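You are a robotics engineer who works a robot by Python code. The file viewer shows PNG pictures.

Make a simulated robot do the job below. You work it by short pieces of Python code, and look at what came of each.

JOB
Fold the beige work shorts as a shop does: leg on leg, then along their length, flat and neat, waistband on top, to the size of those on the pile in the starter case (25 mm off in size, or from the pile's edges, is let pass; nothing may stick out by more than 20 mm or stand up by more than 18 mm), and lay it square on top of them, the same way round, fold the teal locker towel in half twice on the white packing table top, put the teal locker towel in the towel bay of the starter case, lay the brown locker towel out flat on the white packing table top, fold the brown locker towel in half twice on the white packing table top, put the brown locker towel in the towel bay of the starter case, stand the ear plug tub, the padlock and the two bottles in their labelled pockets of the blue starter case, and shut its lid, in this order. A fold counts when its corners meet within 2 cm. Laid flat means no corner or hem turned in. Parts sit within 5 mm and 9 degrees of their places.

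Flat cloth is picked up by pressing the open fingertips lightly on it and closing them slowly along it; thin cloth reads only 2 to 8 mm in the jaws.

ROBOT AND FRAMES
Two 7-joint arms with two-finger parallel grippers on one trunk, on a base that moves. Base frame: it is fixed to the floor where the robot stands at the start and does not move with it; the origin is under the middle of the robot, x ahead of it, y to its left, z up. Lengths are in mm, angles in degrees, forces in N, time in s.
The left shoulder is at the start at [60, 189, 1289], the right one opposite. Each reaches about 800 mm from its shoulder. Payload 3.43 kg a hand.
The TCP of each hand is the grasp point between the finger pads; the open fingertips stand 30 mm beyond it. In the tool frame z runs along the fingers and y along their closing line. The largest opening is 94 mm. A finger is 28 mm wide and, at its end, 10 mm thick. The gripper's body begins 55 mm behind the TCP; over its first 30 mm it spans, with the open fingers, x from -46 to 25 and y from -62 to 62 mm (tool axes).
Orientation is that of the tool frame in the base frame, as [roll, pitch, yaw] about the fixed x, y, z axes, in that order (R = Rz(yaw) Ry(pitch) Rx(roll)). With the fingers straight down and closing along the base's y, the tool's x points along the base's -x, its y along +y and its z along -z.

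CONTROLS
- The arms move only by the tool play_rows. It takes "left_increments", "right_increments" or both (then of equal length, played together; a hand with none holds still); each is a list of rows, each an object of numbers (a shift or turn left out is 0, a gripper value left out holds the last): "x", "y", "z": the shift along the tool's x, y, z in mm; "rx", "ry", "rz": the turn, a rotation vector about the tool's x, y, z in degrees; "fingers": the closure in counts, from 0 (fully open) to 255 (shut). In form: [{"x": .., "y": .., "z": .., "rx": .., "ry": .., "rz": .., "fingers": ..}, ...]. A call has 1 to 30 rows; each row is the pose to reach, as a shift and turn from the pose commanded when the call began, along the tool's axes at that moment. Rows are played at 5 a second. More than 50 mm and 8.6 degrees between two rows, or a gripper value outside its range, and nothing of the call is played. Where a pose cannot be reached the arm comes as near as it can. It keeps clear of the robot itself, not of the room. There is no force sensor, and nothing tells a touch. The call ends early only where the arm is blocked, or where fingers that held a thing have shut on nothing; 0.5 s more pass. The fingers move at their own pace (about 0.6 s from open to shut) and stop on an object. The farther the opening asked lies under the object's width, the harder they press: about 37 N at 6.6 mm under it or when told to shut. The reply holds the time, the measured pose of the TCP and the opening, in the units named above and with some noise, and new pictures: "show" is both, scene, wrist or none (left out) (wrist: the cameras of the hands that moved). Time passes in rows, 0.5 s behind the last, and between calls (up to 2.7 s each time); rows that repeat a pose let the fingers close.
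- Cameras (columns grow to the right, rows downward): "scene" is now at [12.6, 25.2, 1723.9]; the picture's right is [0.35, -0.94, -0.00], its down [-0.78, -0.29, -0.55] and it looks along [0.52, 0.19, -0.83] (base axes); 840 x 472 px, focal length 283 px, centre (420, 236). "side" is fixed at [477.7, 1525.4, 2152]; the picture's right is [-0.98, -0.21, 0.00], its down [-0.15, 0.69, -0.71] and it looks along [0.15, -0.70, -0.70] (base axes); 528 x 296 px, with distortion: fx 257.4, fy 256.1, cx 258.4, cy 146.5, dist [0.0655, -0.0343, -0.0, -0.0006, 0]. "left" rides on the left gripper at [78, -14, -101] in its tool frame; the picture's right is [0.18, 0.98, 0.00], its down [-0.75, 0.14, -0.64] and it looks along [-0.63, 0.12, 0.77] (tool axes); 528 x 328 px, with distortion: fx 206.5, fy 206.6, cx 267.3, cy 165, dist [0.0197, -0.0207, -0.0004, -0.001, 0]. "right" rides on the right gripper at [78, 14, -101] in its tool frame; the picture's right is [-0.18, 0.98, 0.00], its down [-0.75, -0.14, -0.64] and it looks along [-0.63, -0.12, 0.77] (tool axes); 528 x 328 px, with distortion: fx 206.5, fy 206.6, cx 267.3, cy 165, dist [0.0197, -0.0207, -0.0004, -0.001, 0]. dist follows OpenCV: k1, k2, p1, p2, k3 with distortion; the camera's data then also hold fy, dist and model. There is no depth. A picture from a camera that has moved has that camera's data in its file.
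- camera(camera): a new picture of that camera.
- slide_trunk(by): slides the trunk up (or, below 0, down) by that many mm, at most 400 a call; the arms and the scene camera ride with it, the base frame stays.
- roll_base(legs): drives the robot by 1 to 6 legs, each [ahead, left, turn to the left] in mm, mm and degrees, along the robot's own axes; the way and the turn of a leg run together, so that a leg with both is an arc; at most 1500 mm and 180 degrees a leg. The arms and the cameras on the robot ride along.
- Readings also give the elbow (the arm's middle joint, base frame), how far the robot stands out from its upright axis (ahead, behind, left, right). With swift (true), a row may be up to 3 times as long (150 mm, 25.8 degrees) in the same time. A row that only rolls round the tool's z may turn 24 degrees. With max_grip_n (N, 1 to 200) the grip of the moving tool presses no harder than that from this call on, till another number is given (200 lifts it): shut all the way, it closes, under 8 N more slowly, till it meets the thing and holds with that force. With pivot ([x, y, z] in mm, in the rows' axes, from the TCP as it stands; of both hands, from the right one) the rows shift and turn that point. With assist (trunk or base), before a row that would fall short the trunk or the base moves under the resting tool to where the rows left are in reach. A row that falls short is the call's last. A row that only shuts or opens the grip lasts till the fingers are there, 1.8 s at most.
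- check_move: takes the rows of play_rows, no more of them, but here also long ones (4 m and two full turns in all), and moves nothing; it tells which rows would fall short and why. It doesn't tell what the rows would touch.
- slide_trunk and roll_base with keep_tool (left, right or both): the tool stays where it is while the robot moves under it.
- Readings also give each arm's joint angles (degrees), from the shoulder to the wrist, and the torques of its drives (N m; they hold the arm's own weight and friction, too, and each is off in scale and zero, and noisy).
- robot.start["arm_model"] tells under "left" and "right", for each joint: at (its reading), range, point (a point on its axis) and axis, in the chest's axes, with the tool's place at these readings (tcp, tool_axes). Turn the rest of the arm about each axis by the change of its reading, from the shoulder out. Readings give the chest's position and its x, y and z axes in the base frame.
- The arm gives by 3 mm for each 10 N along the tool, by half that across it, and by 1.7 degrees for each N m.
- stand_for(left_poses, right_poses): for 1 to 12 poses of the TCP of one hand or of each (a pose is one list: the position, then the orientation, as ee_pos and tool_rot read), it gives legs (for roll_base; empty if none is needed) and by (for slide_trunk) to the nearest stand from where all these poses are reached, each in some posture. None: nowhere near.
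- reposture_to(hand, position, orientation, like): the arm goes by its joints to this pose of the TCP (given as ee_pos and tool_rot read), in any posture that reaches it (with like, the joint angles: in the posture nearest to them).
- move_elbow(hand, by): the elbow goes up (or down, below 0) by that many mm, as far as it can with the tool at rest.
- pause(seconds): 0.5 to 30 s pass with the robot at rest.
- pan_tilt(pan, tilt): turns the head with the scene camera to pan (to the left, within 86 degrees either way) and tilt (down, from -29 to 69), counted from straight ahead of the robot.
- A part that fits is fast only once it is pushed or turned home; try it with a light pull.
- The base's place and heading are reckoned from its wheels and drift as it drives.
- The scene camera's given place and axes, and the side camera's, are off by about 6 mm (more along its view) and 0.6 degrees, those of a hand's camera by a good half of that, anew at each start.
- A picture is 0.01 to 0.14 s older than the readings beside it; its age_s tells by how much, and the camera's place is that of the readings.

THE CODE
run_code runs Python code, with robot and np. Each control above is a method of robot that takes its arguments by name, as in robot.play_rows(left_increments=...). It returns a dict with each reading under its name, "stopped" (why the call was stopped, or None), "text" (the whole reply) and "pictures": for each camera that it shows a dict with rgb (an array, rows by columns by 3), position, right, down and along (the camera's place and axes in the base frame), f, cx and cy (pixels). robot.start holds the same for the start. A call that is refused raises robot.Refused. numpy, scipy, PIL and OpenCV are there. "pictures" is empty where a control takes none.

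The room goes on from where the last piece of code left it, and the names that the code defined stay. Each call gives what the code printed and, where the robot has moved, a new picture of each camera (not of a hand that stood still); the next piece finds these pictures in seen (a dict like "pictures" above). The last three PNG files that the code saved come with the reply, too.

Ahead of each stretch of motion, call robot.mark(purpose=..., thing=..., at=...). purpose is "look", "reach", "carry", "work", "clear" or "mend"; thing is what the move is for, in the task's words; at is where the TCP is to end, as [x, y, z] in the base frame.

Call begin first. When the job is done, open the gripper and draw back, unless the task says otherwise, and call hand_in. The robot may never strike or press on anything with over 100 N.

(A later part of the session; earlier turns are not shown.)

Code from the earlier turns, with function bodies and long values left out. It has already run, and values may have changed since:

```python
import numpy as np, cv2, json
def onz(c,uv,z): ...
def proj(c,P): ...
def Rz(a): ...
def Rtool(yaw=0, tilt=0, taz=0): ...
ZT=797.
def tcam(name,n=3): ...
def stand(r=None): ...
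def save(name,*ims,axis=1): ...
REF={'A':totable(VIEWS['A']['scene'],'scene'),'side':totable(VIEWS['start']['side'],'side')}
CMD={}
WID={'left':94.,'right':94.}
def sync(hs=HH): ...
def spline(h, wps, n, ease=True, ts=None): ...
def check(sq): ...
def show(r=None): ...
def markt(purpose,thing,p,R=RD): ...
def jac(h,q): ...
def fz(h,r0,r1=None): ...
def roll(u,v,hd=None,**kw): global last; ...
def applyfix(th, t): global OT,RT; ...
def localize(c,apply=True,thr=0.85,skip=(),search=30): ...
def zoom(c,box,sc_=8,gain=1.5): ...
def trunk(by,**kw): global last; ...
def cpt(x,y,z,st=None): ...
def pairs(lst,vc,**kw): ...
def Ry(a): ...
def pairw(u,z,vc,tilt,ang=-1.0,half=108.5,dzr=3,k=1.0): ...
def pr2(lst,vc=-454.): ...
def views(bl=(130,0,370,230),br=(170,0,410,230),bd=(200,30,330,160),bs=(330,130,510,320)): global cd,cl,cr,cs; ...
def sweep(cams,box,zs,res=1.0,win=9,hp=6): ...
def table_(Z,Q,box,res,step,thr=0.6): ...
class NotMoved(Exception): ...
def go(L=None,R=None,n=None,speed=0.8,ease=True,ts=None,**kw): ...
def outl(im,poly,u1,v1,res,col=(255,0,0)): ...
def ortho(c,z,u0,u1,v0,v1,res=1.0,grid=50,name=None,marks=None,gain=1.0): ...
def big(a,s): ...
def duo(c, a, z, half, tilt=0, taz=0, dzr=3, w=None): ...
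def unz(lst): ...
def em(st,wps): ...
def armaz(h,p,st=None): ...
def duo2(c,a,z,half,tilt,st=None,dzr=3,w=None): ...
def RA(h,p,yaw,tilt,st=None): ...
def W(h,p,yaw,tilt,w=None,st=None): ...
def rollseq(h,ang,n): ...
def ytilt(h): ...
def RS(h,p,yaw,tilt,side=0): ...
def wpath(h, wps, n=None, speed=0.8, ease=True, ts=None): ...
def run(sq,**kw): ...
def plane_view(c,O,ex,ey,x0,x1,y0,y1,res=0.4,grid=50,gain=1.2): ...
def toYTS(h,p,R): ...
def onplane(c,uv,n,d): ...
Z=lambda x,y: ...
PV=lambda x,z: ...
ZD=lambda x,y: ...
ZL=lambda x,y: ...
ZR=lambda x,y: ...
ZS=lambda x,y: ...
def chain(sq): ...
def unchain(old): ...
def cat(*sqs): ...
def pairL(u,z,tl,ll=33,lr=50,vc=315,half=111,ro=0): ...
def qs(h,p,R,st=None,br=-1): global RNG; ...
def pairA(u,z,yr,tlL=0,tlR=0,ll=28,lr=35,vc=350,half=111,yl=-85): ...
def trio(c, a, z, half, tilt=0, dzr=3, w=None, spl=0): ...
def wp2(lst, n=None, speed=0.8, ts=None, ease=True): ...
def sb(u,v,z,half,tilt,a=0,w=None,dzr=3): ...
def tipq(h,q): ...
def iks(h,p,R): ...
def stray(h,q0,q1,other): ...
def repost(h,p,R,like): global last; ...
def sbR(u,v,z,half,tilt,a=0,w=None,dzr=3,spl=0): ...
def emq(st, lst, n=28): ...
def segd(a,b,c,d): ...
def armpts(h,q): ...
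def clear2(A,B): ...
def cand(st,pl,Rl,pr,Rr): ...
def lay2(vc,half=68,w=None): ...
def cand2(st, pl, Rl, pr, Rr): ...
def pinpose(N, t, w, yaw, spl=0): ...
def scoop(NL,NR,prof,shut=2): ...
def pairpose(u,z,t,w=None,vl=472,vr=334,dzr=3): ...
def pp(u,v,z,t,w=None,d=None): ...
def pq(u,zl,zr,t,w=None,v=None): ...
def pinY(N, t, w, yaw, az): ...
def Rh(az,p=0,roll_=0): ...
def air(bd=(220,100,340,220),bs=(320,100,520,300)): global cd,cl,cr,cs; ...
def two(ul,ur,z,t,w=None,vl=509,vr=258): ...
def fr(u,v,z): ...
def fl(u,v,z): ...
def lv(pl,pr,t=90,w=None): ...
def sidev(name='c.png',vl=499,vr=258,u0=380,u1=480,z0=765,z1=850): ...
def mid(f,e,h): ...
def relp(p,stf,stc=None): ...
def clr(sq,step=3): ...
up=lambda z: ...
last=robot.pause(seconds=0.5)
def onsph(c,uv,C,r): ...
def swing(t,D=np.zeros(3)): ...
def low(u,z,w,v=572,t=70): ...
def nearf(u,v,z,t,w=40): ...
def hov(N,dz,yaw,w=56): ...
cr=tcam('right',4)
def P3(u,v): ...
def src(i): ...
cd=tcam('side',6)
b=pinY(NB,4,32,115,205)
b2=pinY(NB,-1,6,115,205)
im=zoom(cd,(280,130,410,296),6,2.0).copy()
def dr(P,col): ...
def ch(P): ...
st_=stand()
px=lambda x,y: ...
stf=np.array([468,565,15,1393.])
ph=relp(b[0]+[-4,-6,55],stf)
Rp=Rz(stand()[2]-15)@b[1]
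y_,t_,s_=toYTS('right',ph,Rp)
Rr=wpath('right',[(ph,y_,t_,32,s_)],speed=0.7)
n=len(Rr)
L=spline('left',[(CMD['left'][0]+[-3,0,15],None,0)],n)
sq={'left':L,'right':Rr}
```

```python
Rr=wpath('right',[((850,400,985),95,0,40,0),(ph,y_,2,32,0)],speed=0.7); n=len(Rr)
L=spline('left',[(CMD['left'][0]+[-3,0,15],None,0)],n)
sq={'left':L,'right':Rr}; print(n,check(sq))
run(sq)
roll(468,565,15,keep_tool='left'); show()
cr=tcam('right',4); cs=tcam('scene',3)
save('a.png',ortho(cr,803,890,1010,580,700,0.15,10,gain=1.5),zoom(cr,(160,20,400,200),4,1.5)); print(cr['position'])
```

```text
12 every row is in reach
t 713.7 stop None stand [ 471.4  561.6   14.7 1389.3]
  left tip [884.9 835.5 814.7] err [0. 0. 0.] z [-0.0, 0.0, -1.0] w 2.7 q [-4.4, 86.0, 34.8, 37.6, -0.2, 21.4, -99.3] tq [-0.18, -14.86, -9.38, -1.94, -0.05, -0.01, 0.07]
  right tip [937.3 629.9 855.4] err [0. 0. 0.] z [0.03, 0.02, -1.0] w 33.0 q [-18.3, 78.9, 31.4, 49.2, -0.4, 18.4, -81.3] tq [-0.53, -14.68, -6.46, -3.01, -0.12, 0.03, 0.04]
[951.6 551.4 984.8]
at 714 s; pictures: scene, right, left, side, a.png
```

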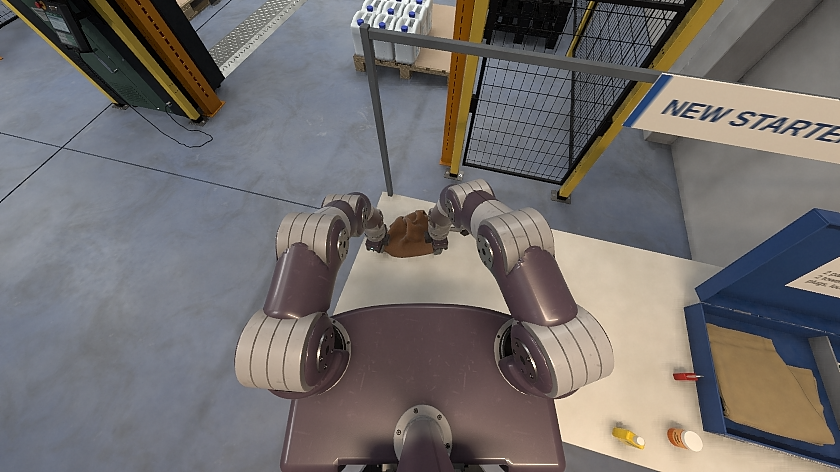

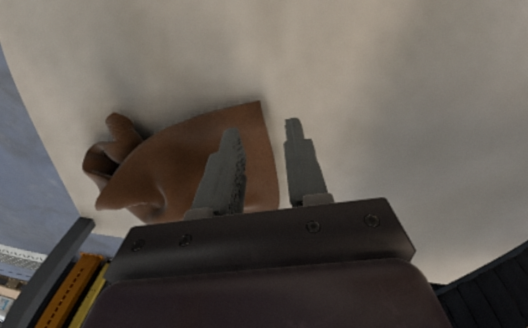

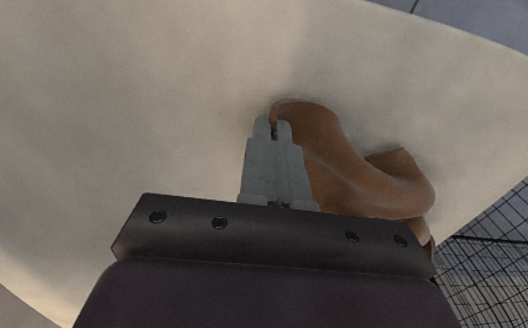

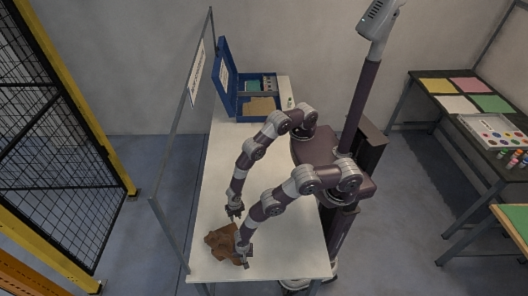

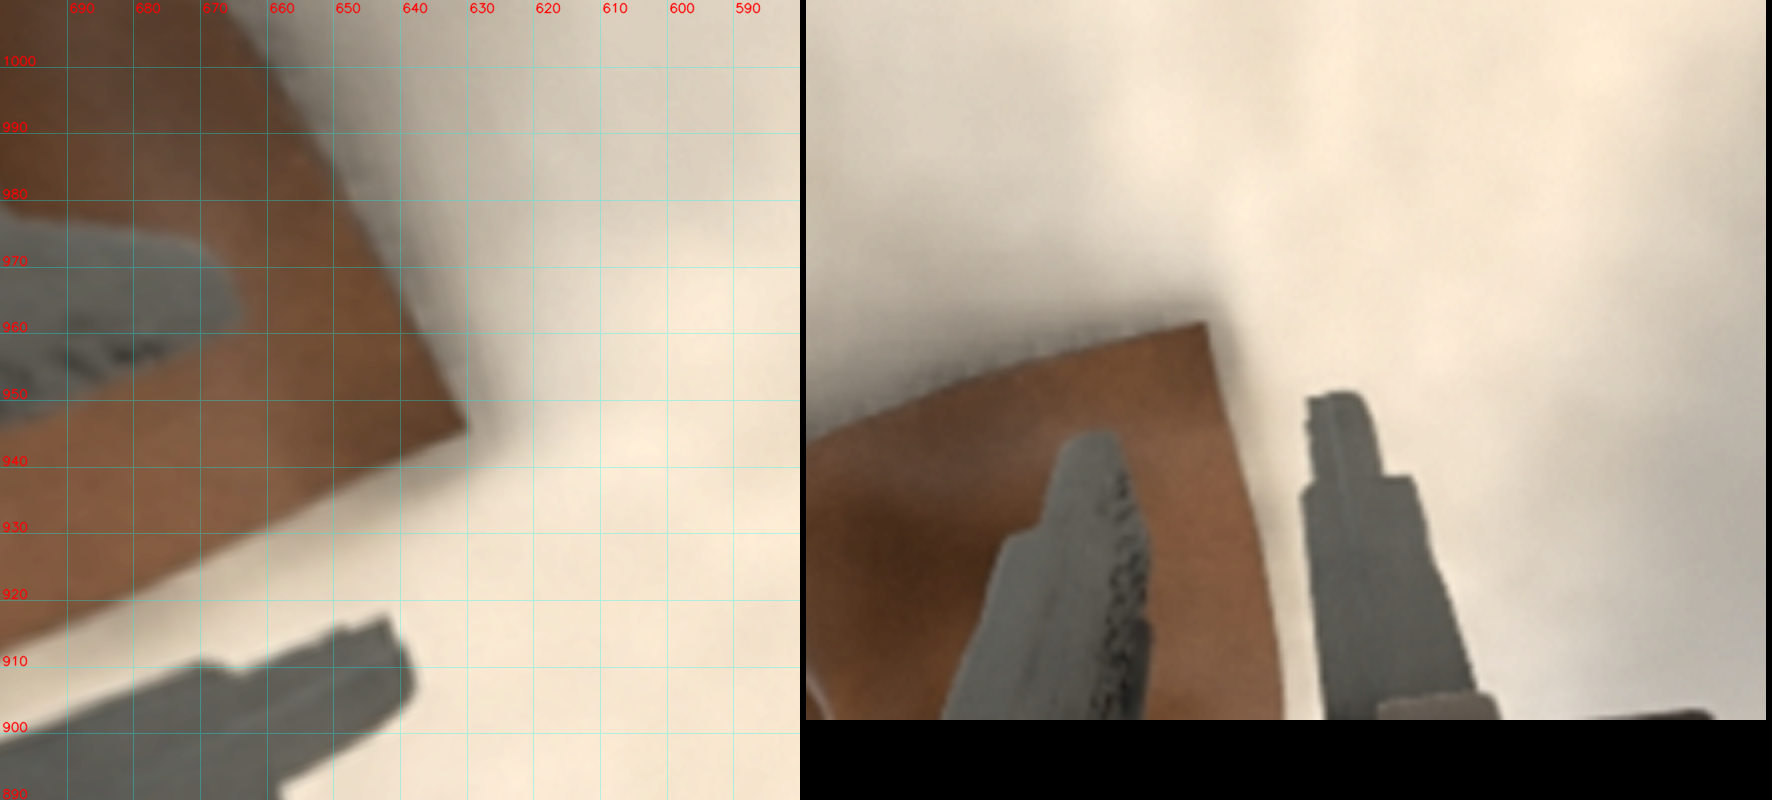

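```python
r0=last
WID['left']=0
N=np.array([958.1,651.6,803.3]); a=pinY(N,6,32,115,205)
sq=spline('right',[(a[0]+[0,0,16],a[1],32),a],7)+[a]+[pinY(N,6,w,115,205) for w in (27,23)]
run({'right':sq}); show(); print(fz('right',r0))
cr=tcam('right',4)
save('a.png',ortho(cr,803,890,1010,580,700,0.15,10,gain=1.5),zoom(cr,(200,70,340,180),6,1.7))
```

```text
t 716.0 stop None stand [ 471.3  561.5   14.7 1389.4]
  left tip [884.4 835.7 814.7] err [-0.4  0.1  0. ] z [0.0, 0.0, -1.0] w 2.7 q [-4.4, 86.2, 34.6, 37.4, -0.2, 21.6, -99.3] tq [-0.8, -14.55, -9.01, -1.53, 0.05, -0.01, 0.01]
  right tip [947.6 647.1 803.5] err [-0.1  0.3  1.4] z [0.09, 0.04, -0.99] w 23.1 q [-19.8, 94.5, 24.2, 37.1, -3.0, 18.3, -77.8] tq [-0.54, -12.97, -4.84, -3.27, -0.24, -0.37, 0.05]
(np.float64(3.845076582339782), [-0.01, 1.71, 1.62, -0.26, -0.12, -0.4, 0.01])
at 716 s; pictures: scene, right, side, a.png
```

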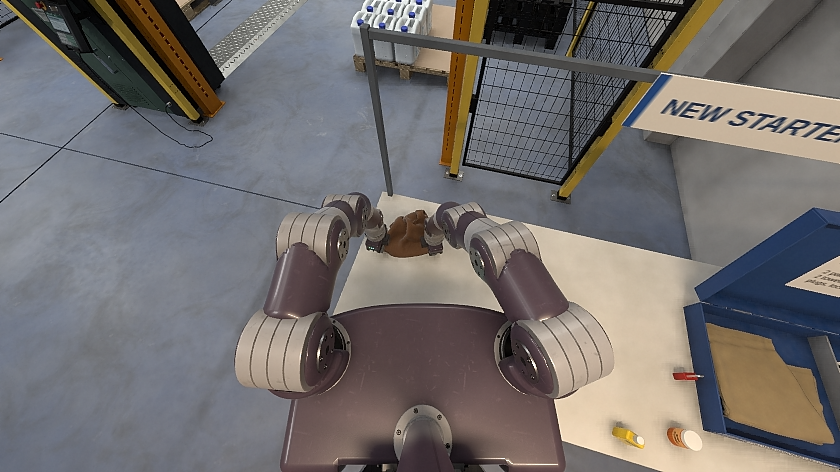

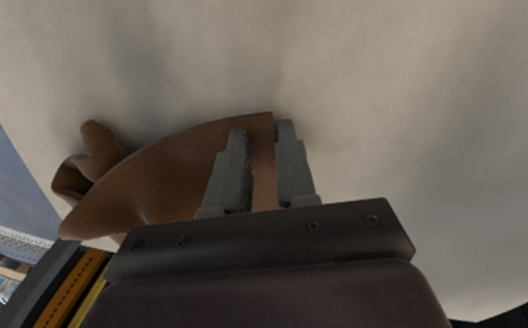

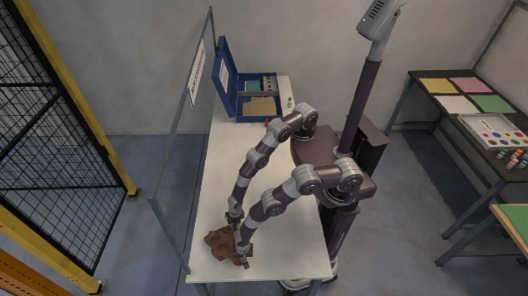

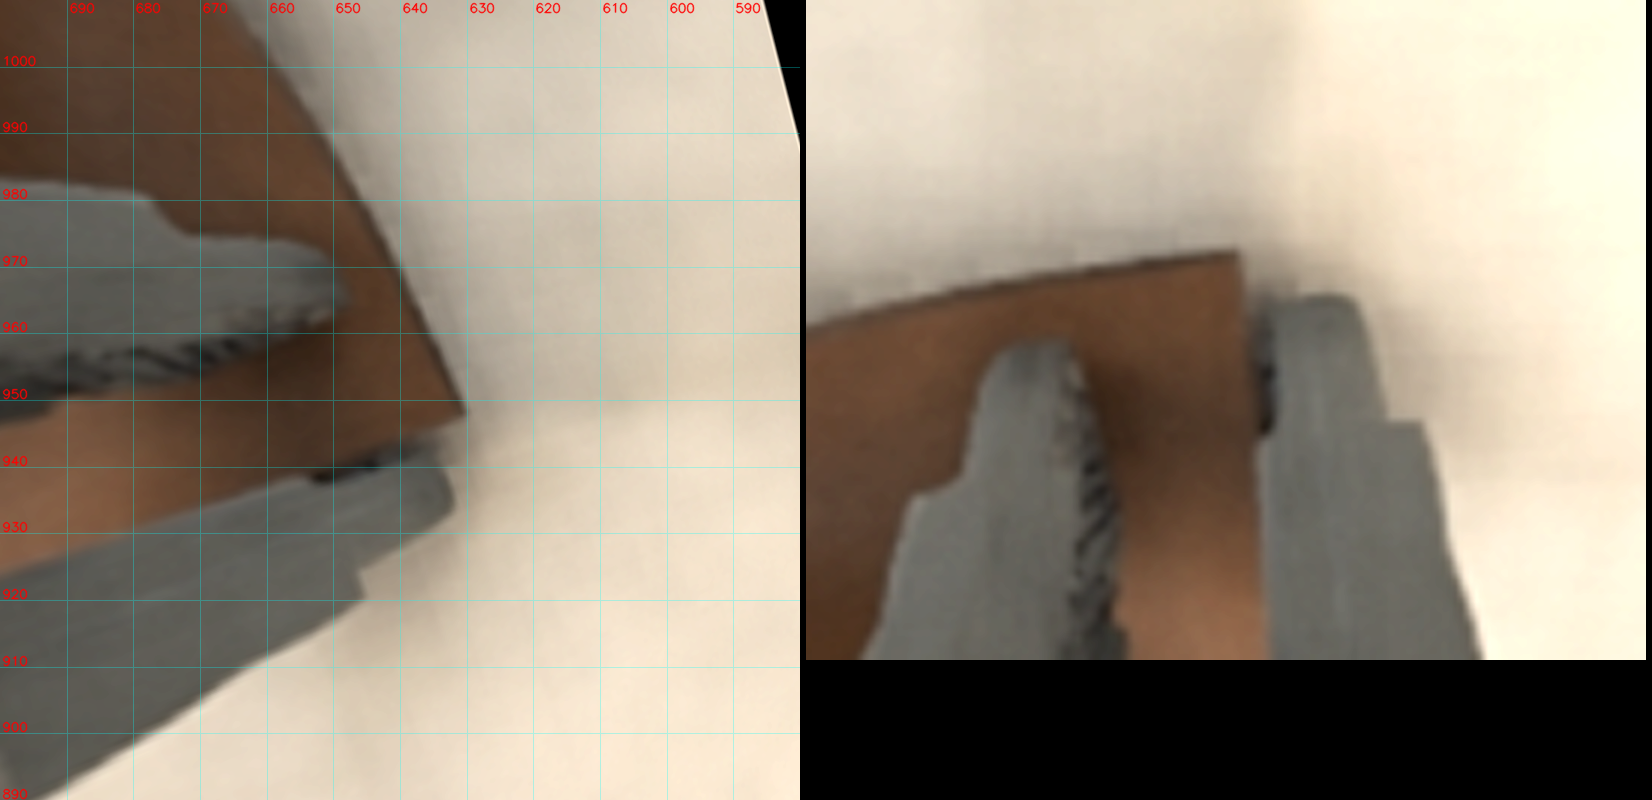

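```python
r0=last
N=np.array([958.1,651.6,801.6])
prof=[(2,23),(0,23),(-1,19),(-2,15),(-2,11),(-1,6),(0,3),(0,3),(0,3)]
sq=[pinY(N,t,w,115,205) for t,w in prof]; sq[-3:]=[(p,R,0) for p,R,w in sq[-3:]]
run({'right':sq}); show(); print(fz('right',r0))
cr=tcam('right',4)
save('a.png',ortho(cr,803,890,1010,580,700,0.15,10,gain=1.5),zoom(cr,(200,70,340,180),6,1.7))
print(np.linalg.norm((CMD['left'][0]-CMD['right'][0])[:2]))
```

```text
t 717.8 stop None stand [ 471.3  561.5   14.7 1389.4]
  left tip [884.5 835.7 814.8] err [-0.3  0.2  0.1] z [0.0, 0.0, -1.0] w 2.7 q [-4.4, 86.3, 34.6, 37.4, -0.2, 21.6, -99.3] tq [-0.75, -15.22, -8.92, -1.94, -0.06, -0.12, 0.07]
  right tip [957.1 651.4 804.8] err [0.3 0.5 3.2] z [0.0, 0.0, -1.0] w 6.5 q [-19.0, 104.3, 13.1, 29.0, 0.4, 33.4, -81.8] tq [-0.64, -12.42, -4.85, -3.21, -0.16, -0.55, 0.04]
(np.float64(0.7738274583294581), [-0.1, 0.55, -0.01, 0.06, 0.08, -0.18, -0.01])
198.08290224078493
at 718 s; pictures: scene, right, side, a.png
```

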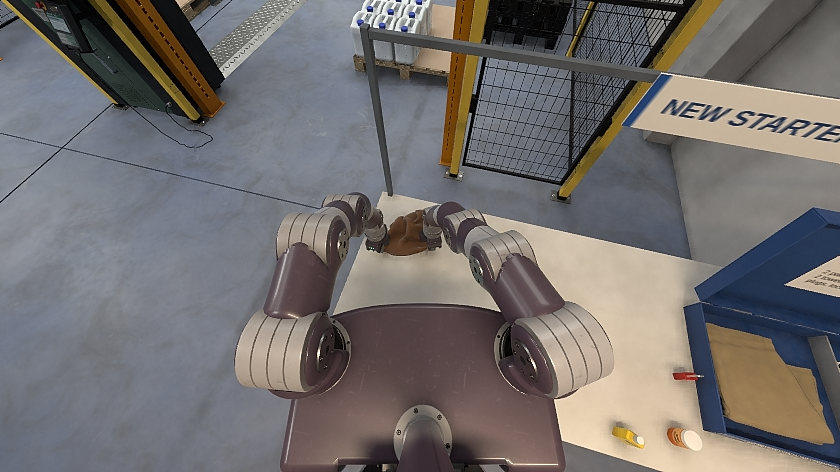

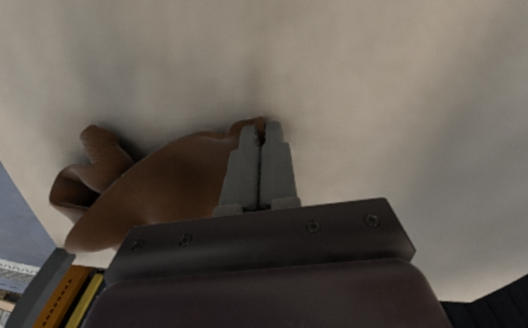

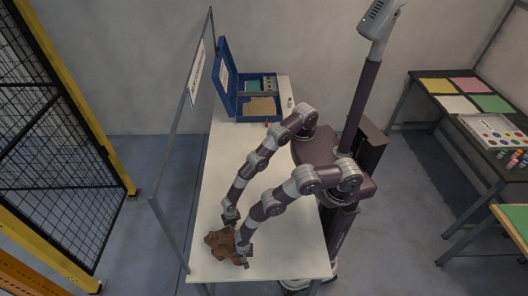

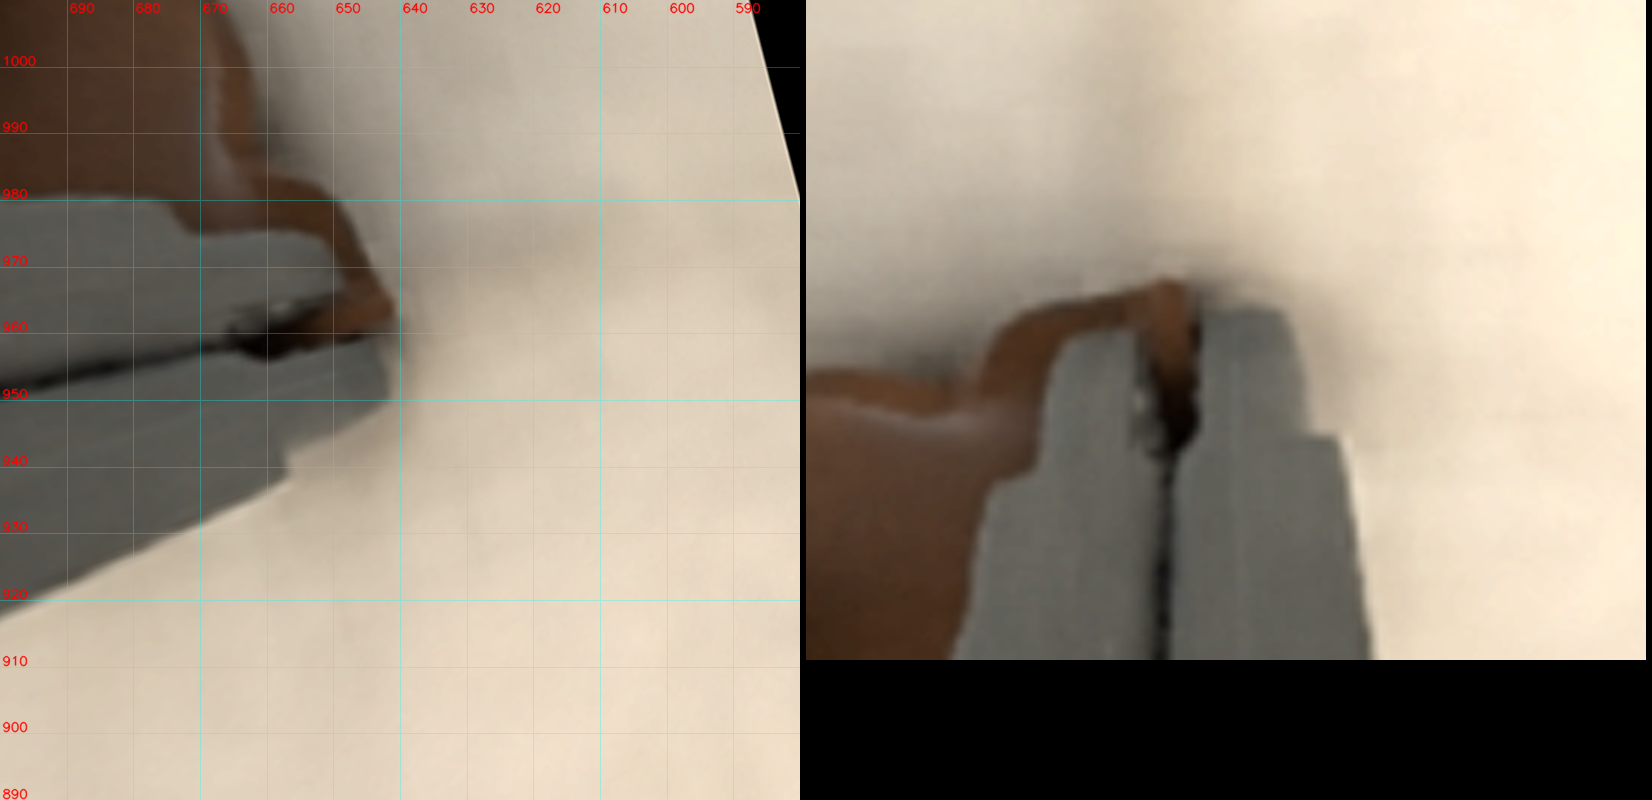

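```python
WID['right']=0
hd=stand()[2]; c=cpt(300,0,1200)
lst=[sb(912,738,900,101,0,a=19,w=0,dzr=0),sb(860,705,1090,103,0,a=16,w=0,dzr=2),sb(c[0],c[1],1200,104,0,a=hd,w=0)]
markt('work','brown locker towel',lst[-1][0][0],Rtool(-90))
sq=wp2(lst,speed=0.6); print(len(sq['left']),clr(sq,4),check(sq))
run(sq); show(); air(bd=(200,120,330,260),bs=(320,180,520,380))
```

```text
21 [(200, 20, 25), (204, 17, 19), (206, 18, 19), (207, 22, 20), (208, 25, 21), (208, 26, 21)] every row is in reach
t 722.5 stop None stand [ 471.3  561.5   14.7 1389.6]
  left tip [ 734.1  736.8 1200.8] err [-1.1 -1.3  0.8] z [0.0, -0.0, -1.0] w 2.7 q [-20.1, -11.6, 47.7, 114.0, 0.2, 29.7, -69.9] tq [0.88, -5.09, -9.45, -1.82, -0.26, 0.15, -0.03]
  right tip [ 786.   536.2 1202.7] err [-1.9 -0.7 -0.3] z [0.0, 0.0, -1.0] w 3.1 q [-18.9, -6.2, 38.8, 120.1, 0.1, 27.2, -71.1] tq [-0.32, -5.53, -5.92, -3.81, -0.3, 0.34, 0.12]
at 724 s; pictures: scene, right, left, side, a.png, b.png
```

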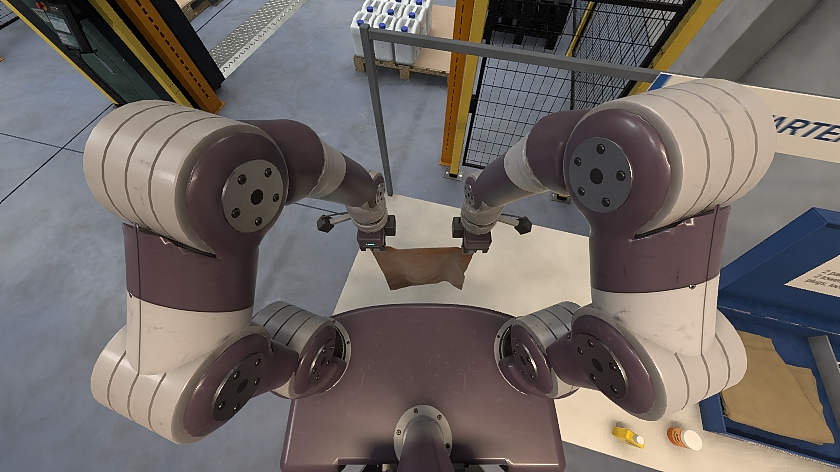

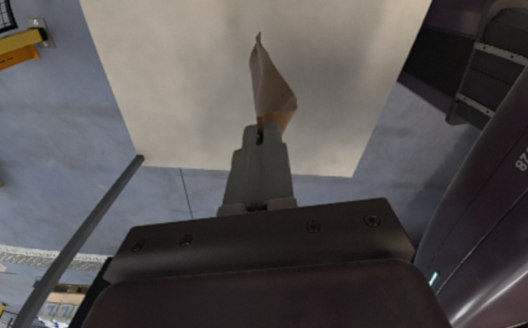

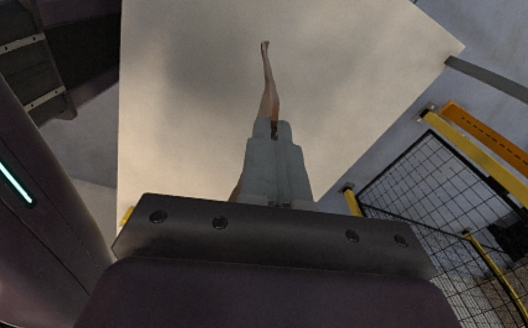

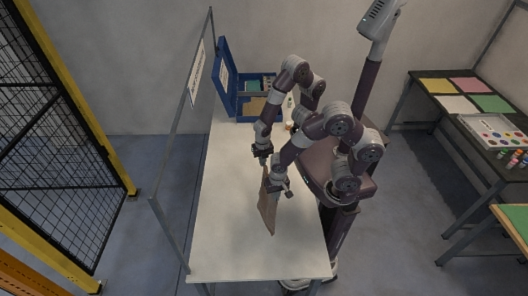

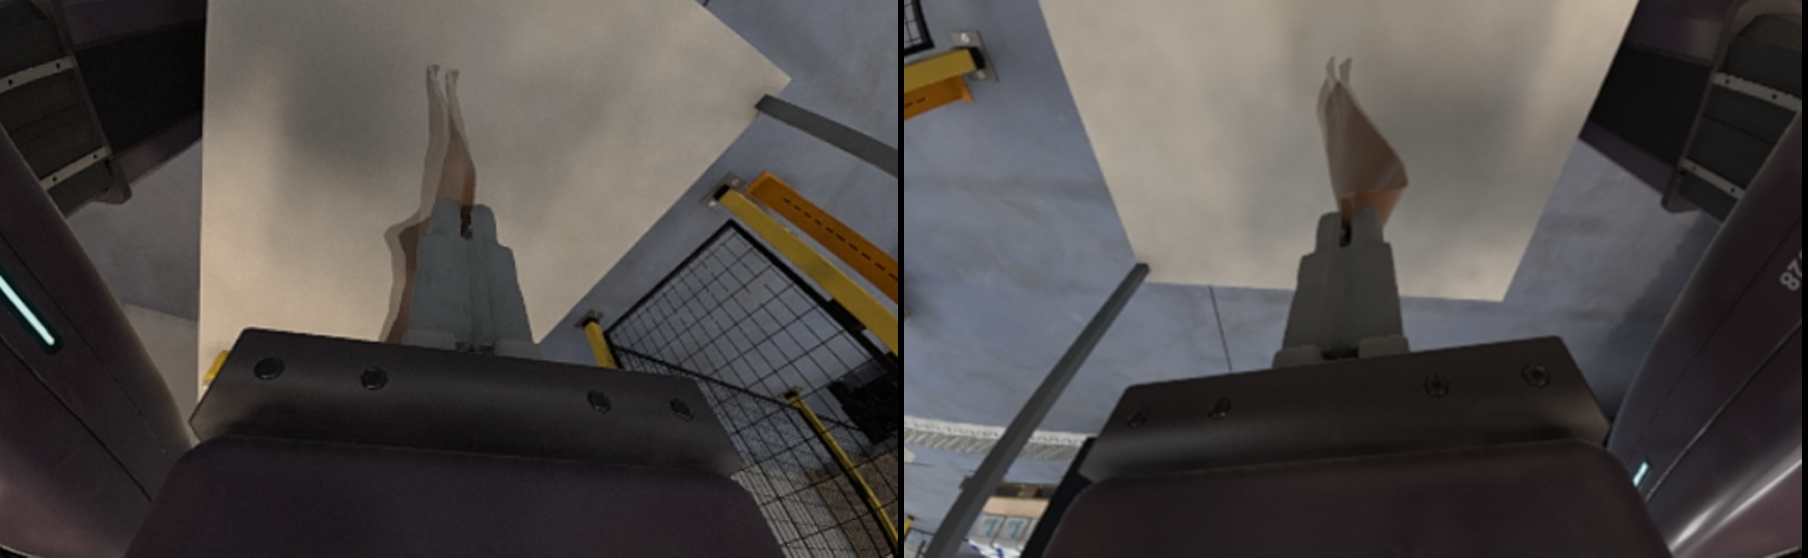

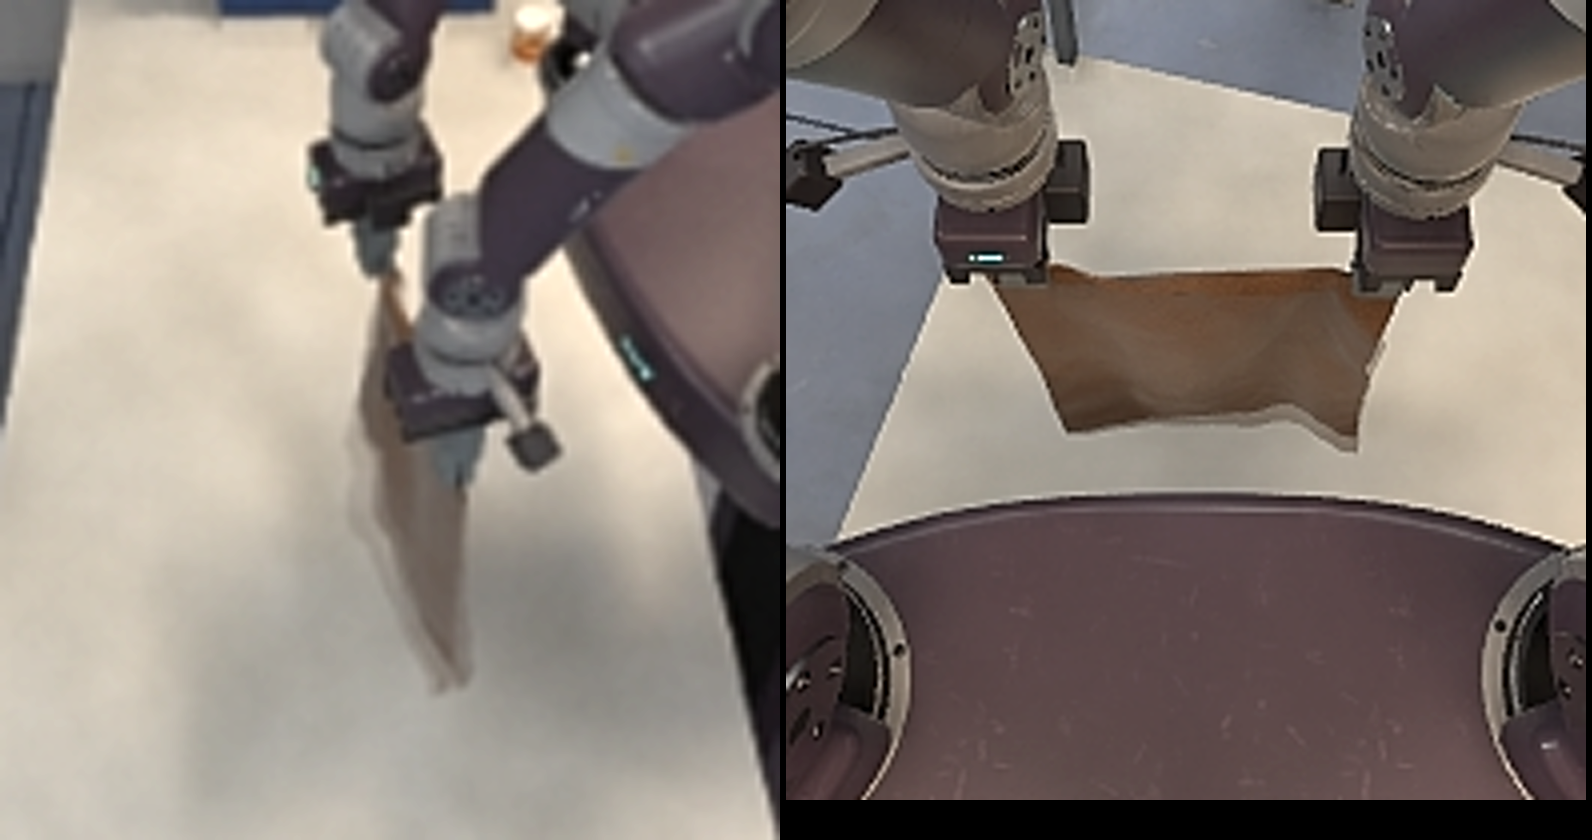

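```python
markt('work','brown locker towel',(835,557,810),Rtool(-90))
roll(112,450,0)
cs=localize(tcam('scene',4),search=45,skip=('shNL','towL','towR')); sync(); show()
WID['left']=WID['right']=0
vc=(CMD['left'][0][1]+CMD['right'][0][1])/2; print(vc)
save('a.png',ortho(cs,ZT,380,1220,-400,1000,0.9,50))
st=stand()
for w in [sbR(414,vc,1095,107,0),sbR(470,vc,1000,107,-4),sbR(530,vc,900,107,-6),sbR(570,vc,840,107,-6)]: print(np.round(w[0][0]),cand(st,w[0][0],w[0][1],w[1][0],w[1][1]))
for zc in (1390,1316):
  for bu in (110,140):
    w=sbR(505,vc,820,107,45); print(zc,bu,cand(np.array([bu,vc,0,zc]),w[0][0],w[0][1],w[1][0],w[1][1]))
```

```text
fix deg 0.47 [  2.4 -13.2] [('tabFL 0.92', [0.2, -5.8]), ('pkCream 0.95', [-0.2, 0.8]), ('pkLock 0.90', [-0.0, 0.9])]
t 727.4 stop None stand [ 110.   436.5    0.8 1389.7]
  left tip [ 409.2  542.1 1200.6] err [0. 0. 0.] z [0.0, -0.0, -1.0] w 2.7 q [-20.1, -11.5, 47.7, 114.0, 0.2, 29.7, -69.8] tq [0.33, -4.92, -9.42, -2.17, -0.35, 0.18, -0.07]
  right tip [ 412.3  334.6 1203.1] err [0. 0. 0.] z [0.0, 0.0, -1.0] w 2.7 q [-18.9, -6.0, 38.7, 120.0, 0.0, 27.3, -71.1] tq [-0.2, -5.92, -6.3, -3.41, -0.31, 0.17, 0.07]
438.3411489435079
[ 414.  545. 1095.] ([-19.0, 14.0, 46.0, 113.0, -0.0, 7.0, -72.0], [-18.0, 17.0, 40.0, 118.0, 0.0, 5.0, -71.0], np.int64(214))
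[ 470.  545. 1000.] ([-15.0, 38.0, 47.0, 87.0, 5.0, 12.0, -80.0], [-14.0, 41.0, 40.0, 94.0, 6.0, 9.0, -81.0], np.int64(214))
[530. 545. 900.] ([-13.0, 64.0, 42.0, 57.0, 3.0, 23.0, -81.0], [-11.0, 64.0, 40.0, 61.0, 4.0, 21.0, -81.0], np.int64(214))
[570. 545. 840.] ([-11.0, 85.0, 36.0, 30.0, 2.0, 35.0, -81.0], [-10.0, 85.0, 30.0, 41.0, 2.0, 30.0, -81.0], np.int64(214))
1390 110 ([-26.0, 90.0, 44.0, 65.0, 20.0, -63.0, -81.0], [-26.0, 93.0, 36.0, 72.0, 20.0, -65.0, -80.0], np.int64(160))
1390 140 ([-30.0, 90.0, 48.0, 66.0, 23.0, -66.0, -77.0], [-30.0, 93.0, 40.0, 73.0, 22.0, -69.0, -76.0], np.int64(132))
1316 110 ([-26.0, 76.0, 44.0, 85.0, 19.0, -69.0, -79.0], [-26.0, 79.0, 38.0, 91.0, 19.0, -70.0, -78.0], np.int64(138))
1316 140 ([-30.0, 76.0, 48.0, 86.0, 22.0, -72.0, -75.0], [-30.0, 82.0, 36.0, 95.0, 22.0, -75.0, -74.0], np.int64(104))
at 728 s; pictures: scene, right, left, side, a.png
```

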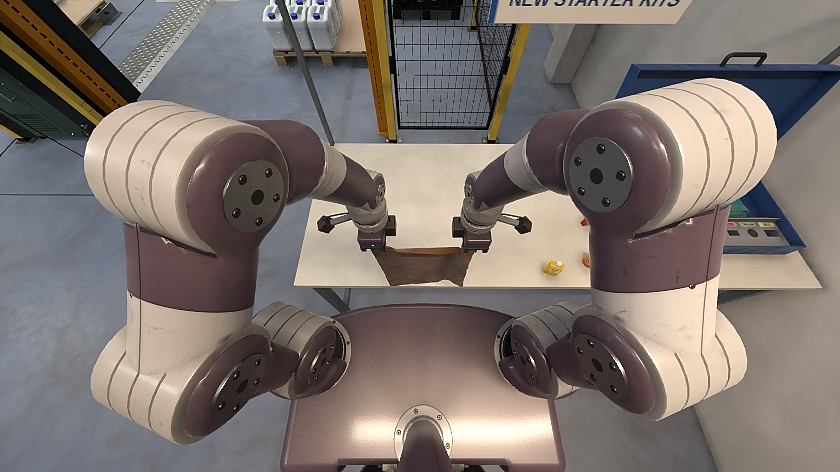

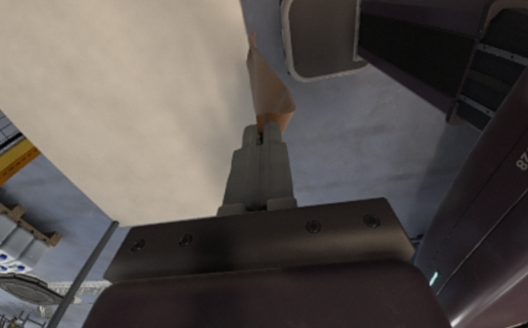

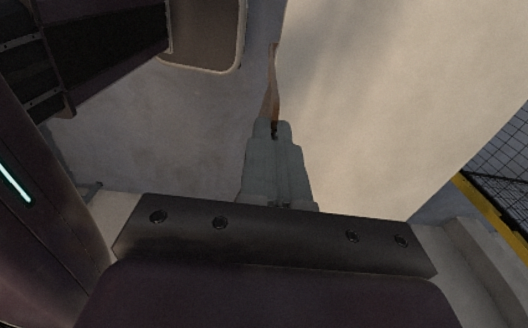

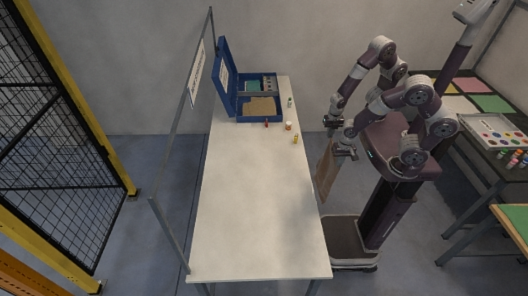

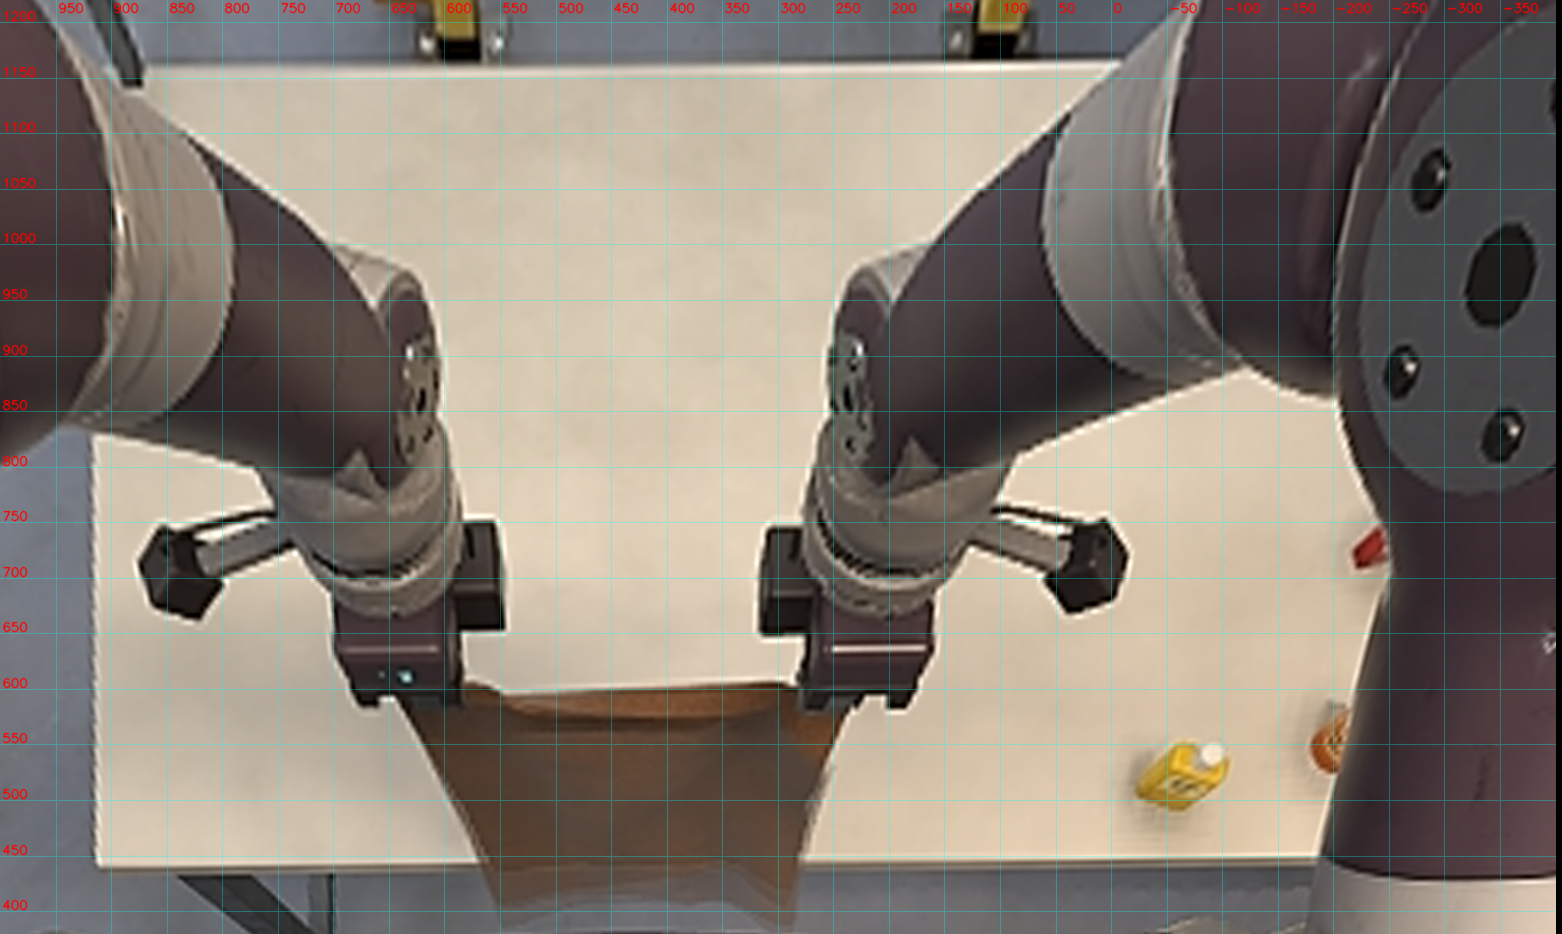

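```python
hf=109
path=[sbR(412,vc,1090,hf,0),sbR(460,vc,990,hf,-4),sbR(520,vc,890,hf,-6),sbR(560,vc,838,hf,-6)]
go(*unz(path),speed=0.6)
show()
air(bd=(250,110,370,230),bs=(320,180,520,380))
```

```text
t 735.1 stop None stand [ 110.1  436.4    0.8 1389.7]
  left tip [561.1 546.3 836.8] err [ 1.1 -1.1 -1.2] z [-0.1, -0.01, -0.99] w 2.7 q [-11.6, 83.3, 31.8, 42.8, 3.3, 27.7, -82.1] tq [2.85, -14.16, -8.27, -1.03, -0.8, 0.27, -0.01]
  right tip [561.7 331.6 840. ] err [ 1.7  2.3 -1. ] z [-0.1, 0.0, -0.99] w 2.7 q [-10.5, 82.2, 31.5, 45.4, 3.0, 26.7, -81.7] tq [1.61, -14.22, -5.43, -2.58, -0.66, 0.48, 0.05]
at 737 s; pictures: scene, right, left, side, a.png, b.png
```

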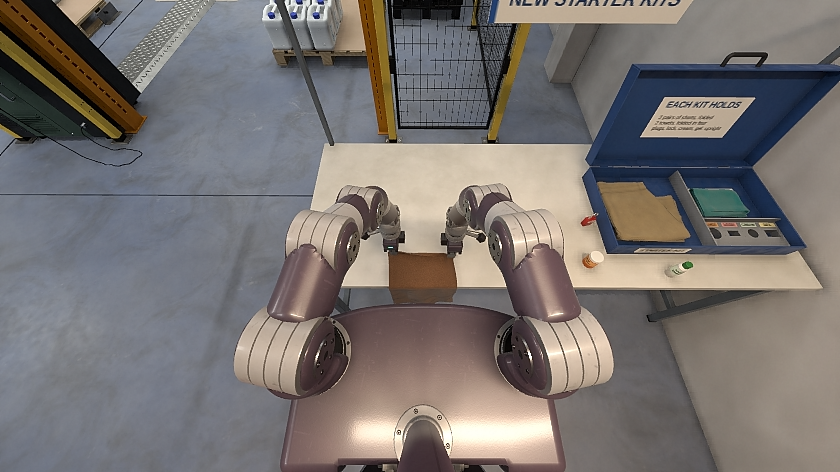

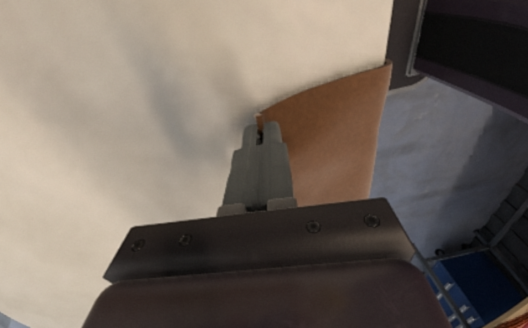

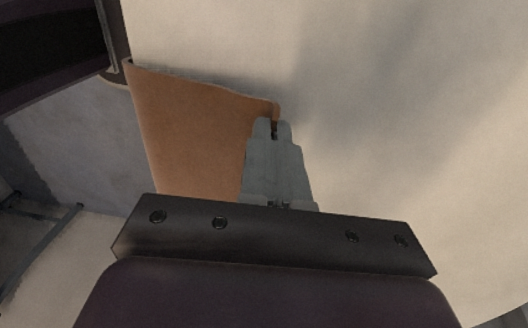

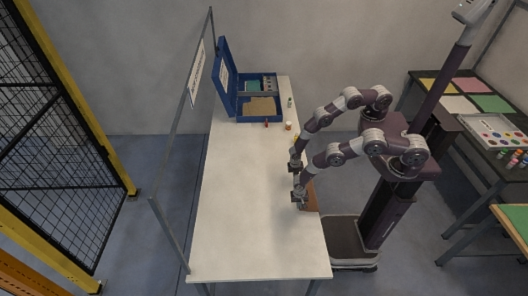

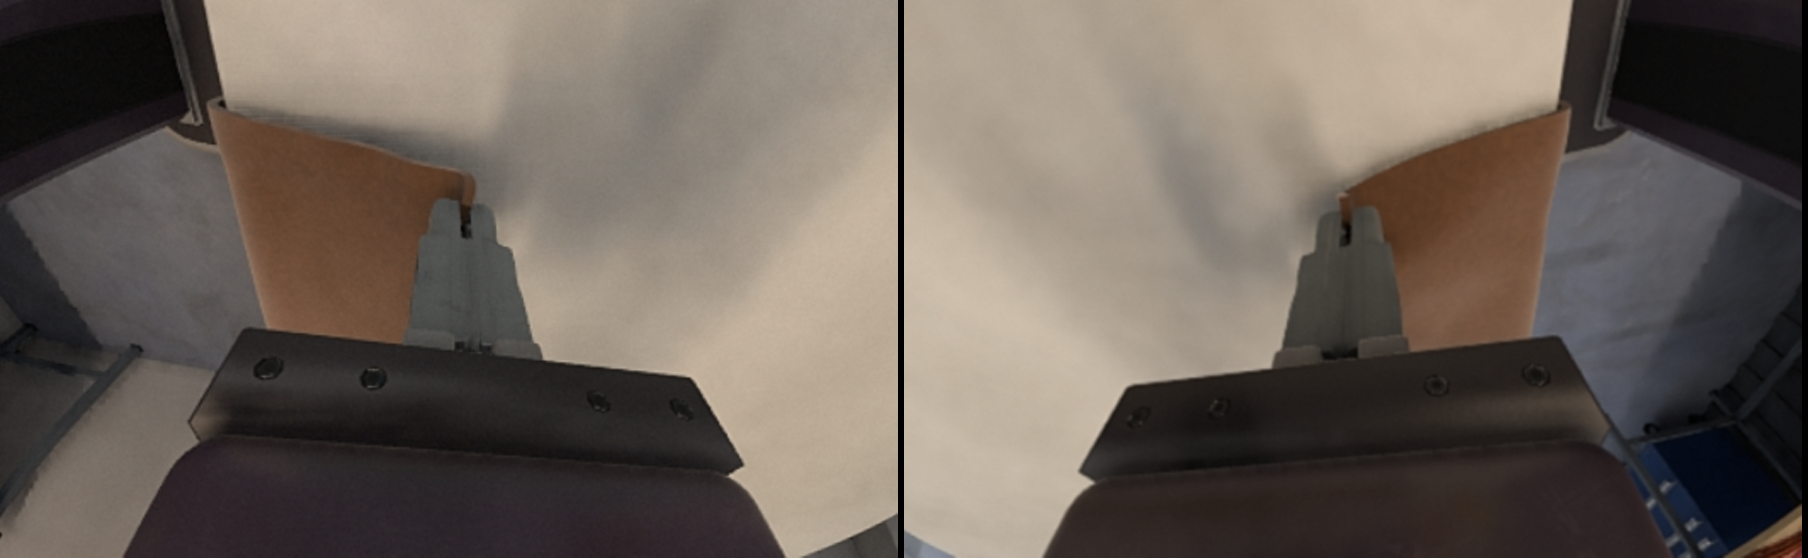

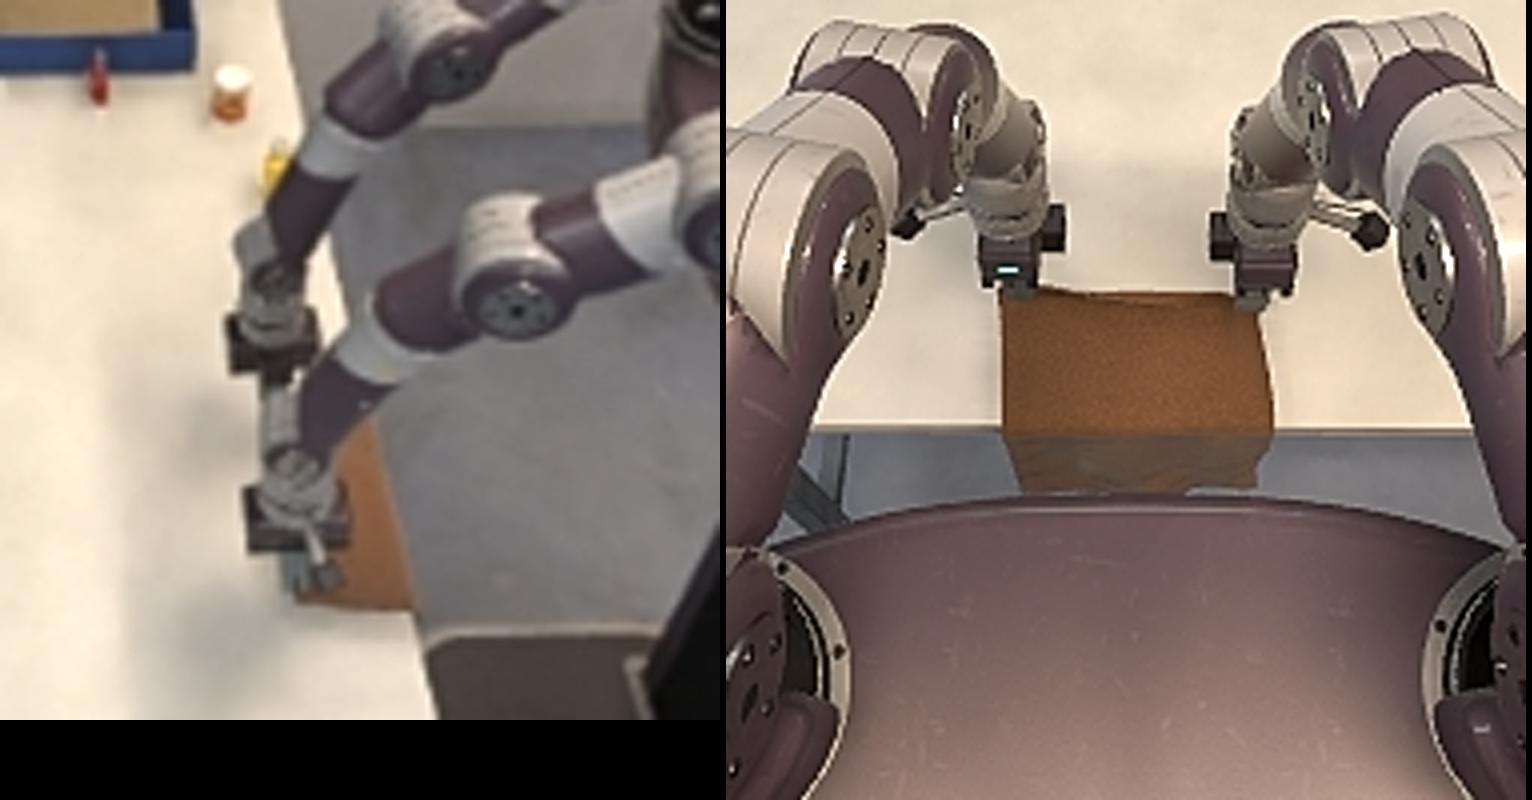

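```python
cs=tcam('scene',8)
save('a.png',zoom(cs,(380,235,470,280),18,1.4))
for bu,zc in ((470,1390),(490,1390),(470,1330)):
  for t in (-15,-22,-28):
    w=sbR(825,vc,810,107,t); print(bu,zc,t,cand(np.array([bu,vc,0,zc]),w[0][0],w[0][1],w[1][0],w[1][1]))
```

```text
470 1390 -15 ([-13.0, 85.0, 36.0, 47.0, 7.0, 27.0, -84.0], [-13.0, 85.0, 34.0, 50.0, 8.0, 26.0, -84.0], np.int64(214))
470 1390 -22 ([-12.0, 90.0, 34.0, 36.0, 7.0, 41.0, -84.0], [-12.0, 90.0, 31.0, 40.0, 7.0, 40.0, -84.0], np.int64(214))
470 1390 -28 ([-11.0, 99.0, 25.0, 30.0, 7.0, 53.0, -84.0], [-11.0, 99.0, 21.0, 36.0, 7.0, 51.0, -84.0], np.int64(214))
490 1390 -15 ([-14.0, 85.0, 33.0, 56.0, 10.0, 21.0, -86.0], [-14.0, 82.0, 39.0, 52.0, 9.0, 23.0, -85.0], np.int64(214))
490 1390 -22 ([-13.0, 88.0, 36.0, 41.0, 8.0, 37.0, -85.0], [-13.0, 88.0, 34.0, 45.0, 8.0, 36.0, -85.0], np.int64(214))
490 1390 -28 ([-12.0, 96.0, 24.0, 41.0, 8.0, 46.0, -85.0], [-12.0, 93.0, 32.0, 34.0, 7.0, 48.0, -84.0], np.int64(214))
470 1330 -15 ([-13.0, 73.0, 33.0, 66.0, 9.0, 23.0, -85.0], [-13.0, 73.0, 32.0, 67.0, 9.0, 23.0, -86.0], np.int64(214))
470 1330 -22 ([-12.0, 76.0, 35.0, 53.0, 7.0, 37.0, -85.0], [-12.0, 76.0, 34.0, 56.0, 8.0, 36.0, -85.0], np.int64(214))
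470 1330 -28 ([-11.0, 82.0, 32.0, 46.0, 7.0, 48.0, -85.0], [-11.0, 82.0, 30.0, 49.0, 7.0, 47.0, -85.0], np.int64(214))
at 737 s; pictures: a.png
```

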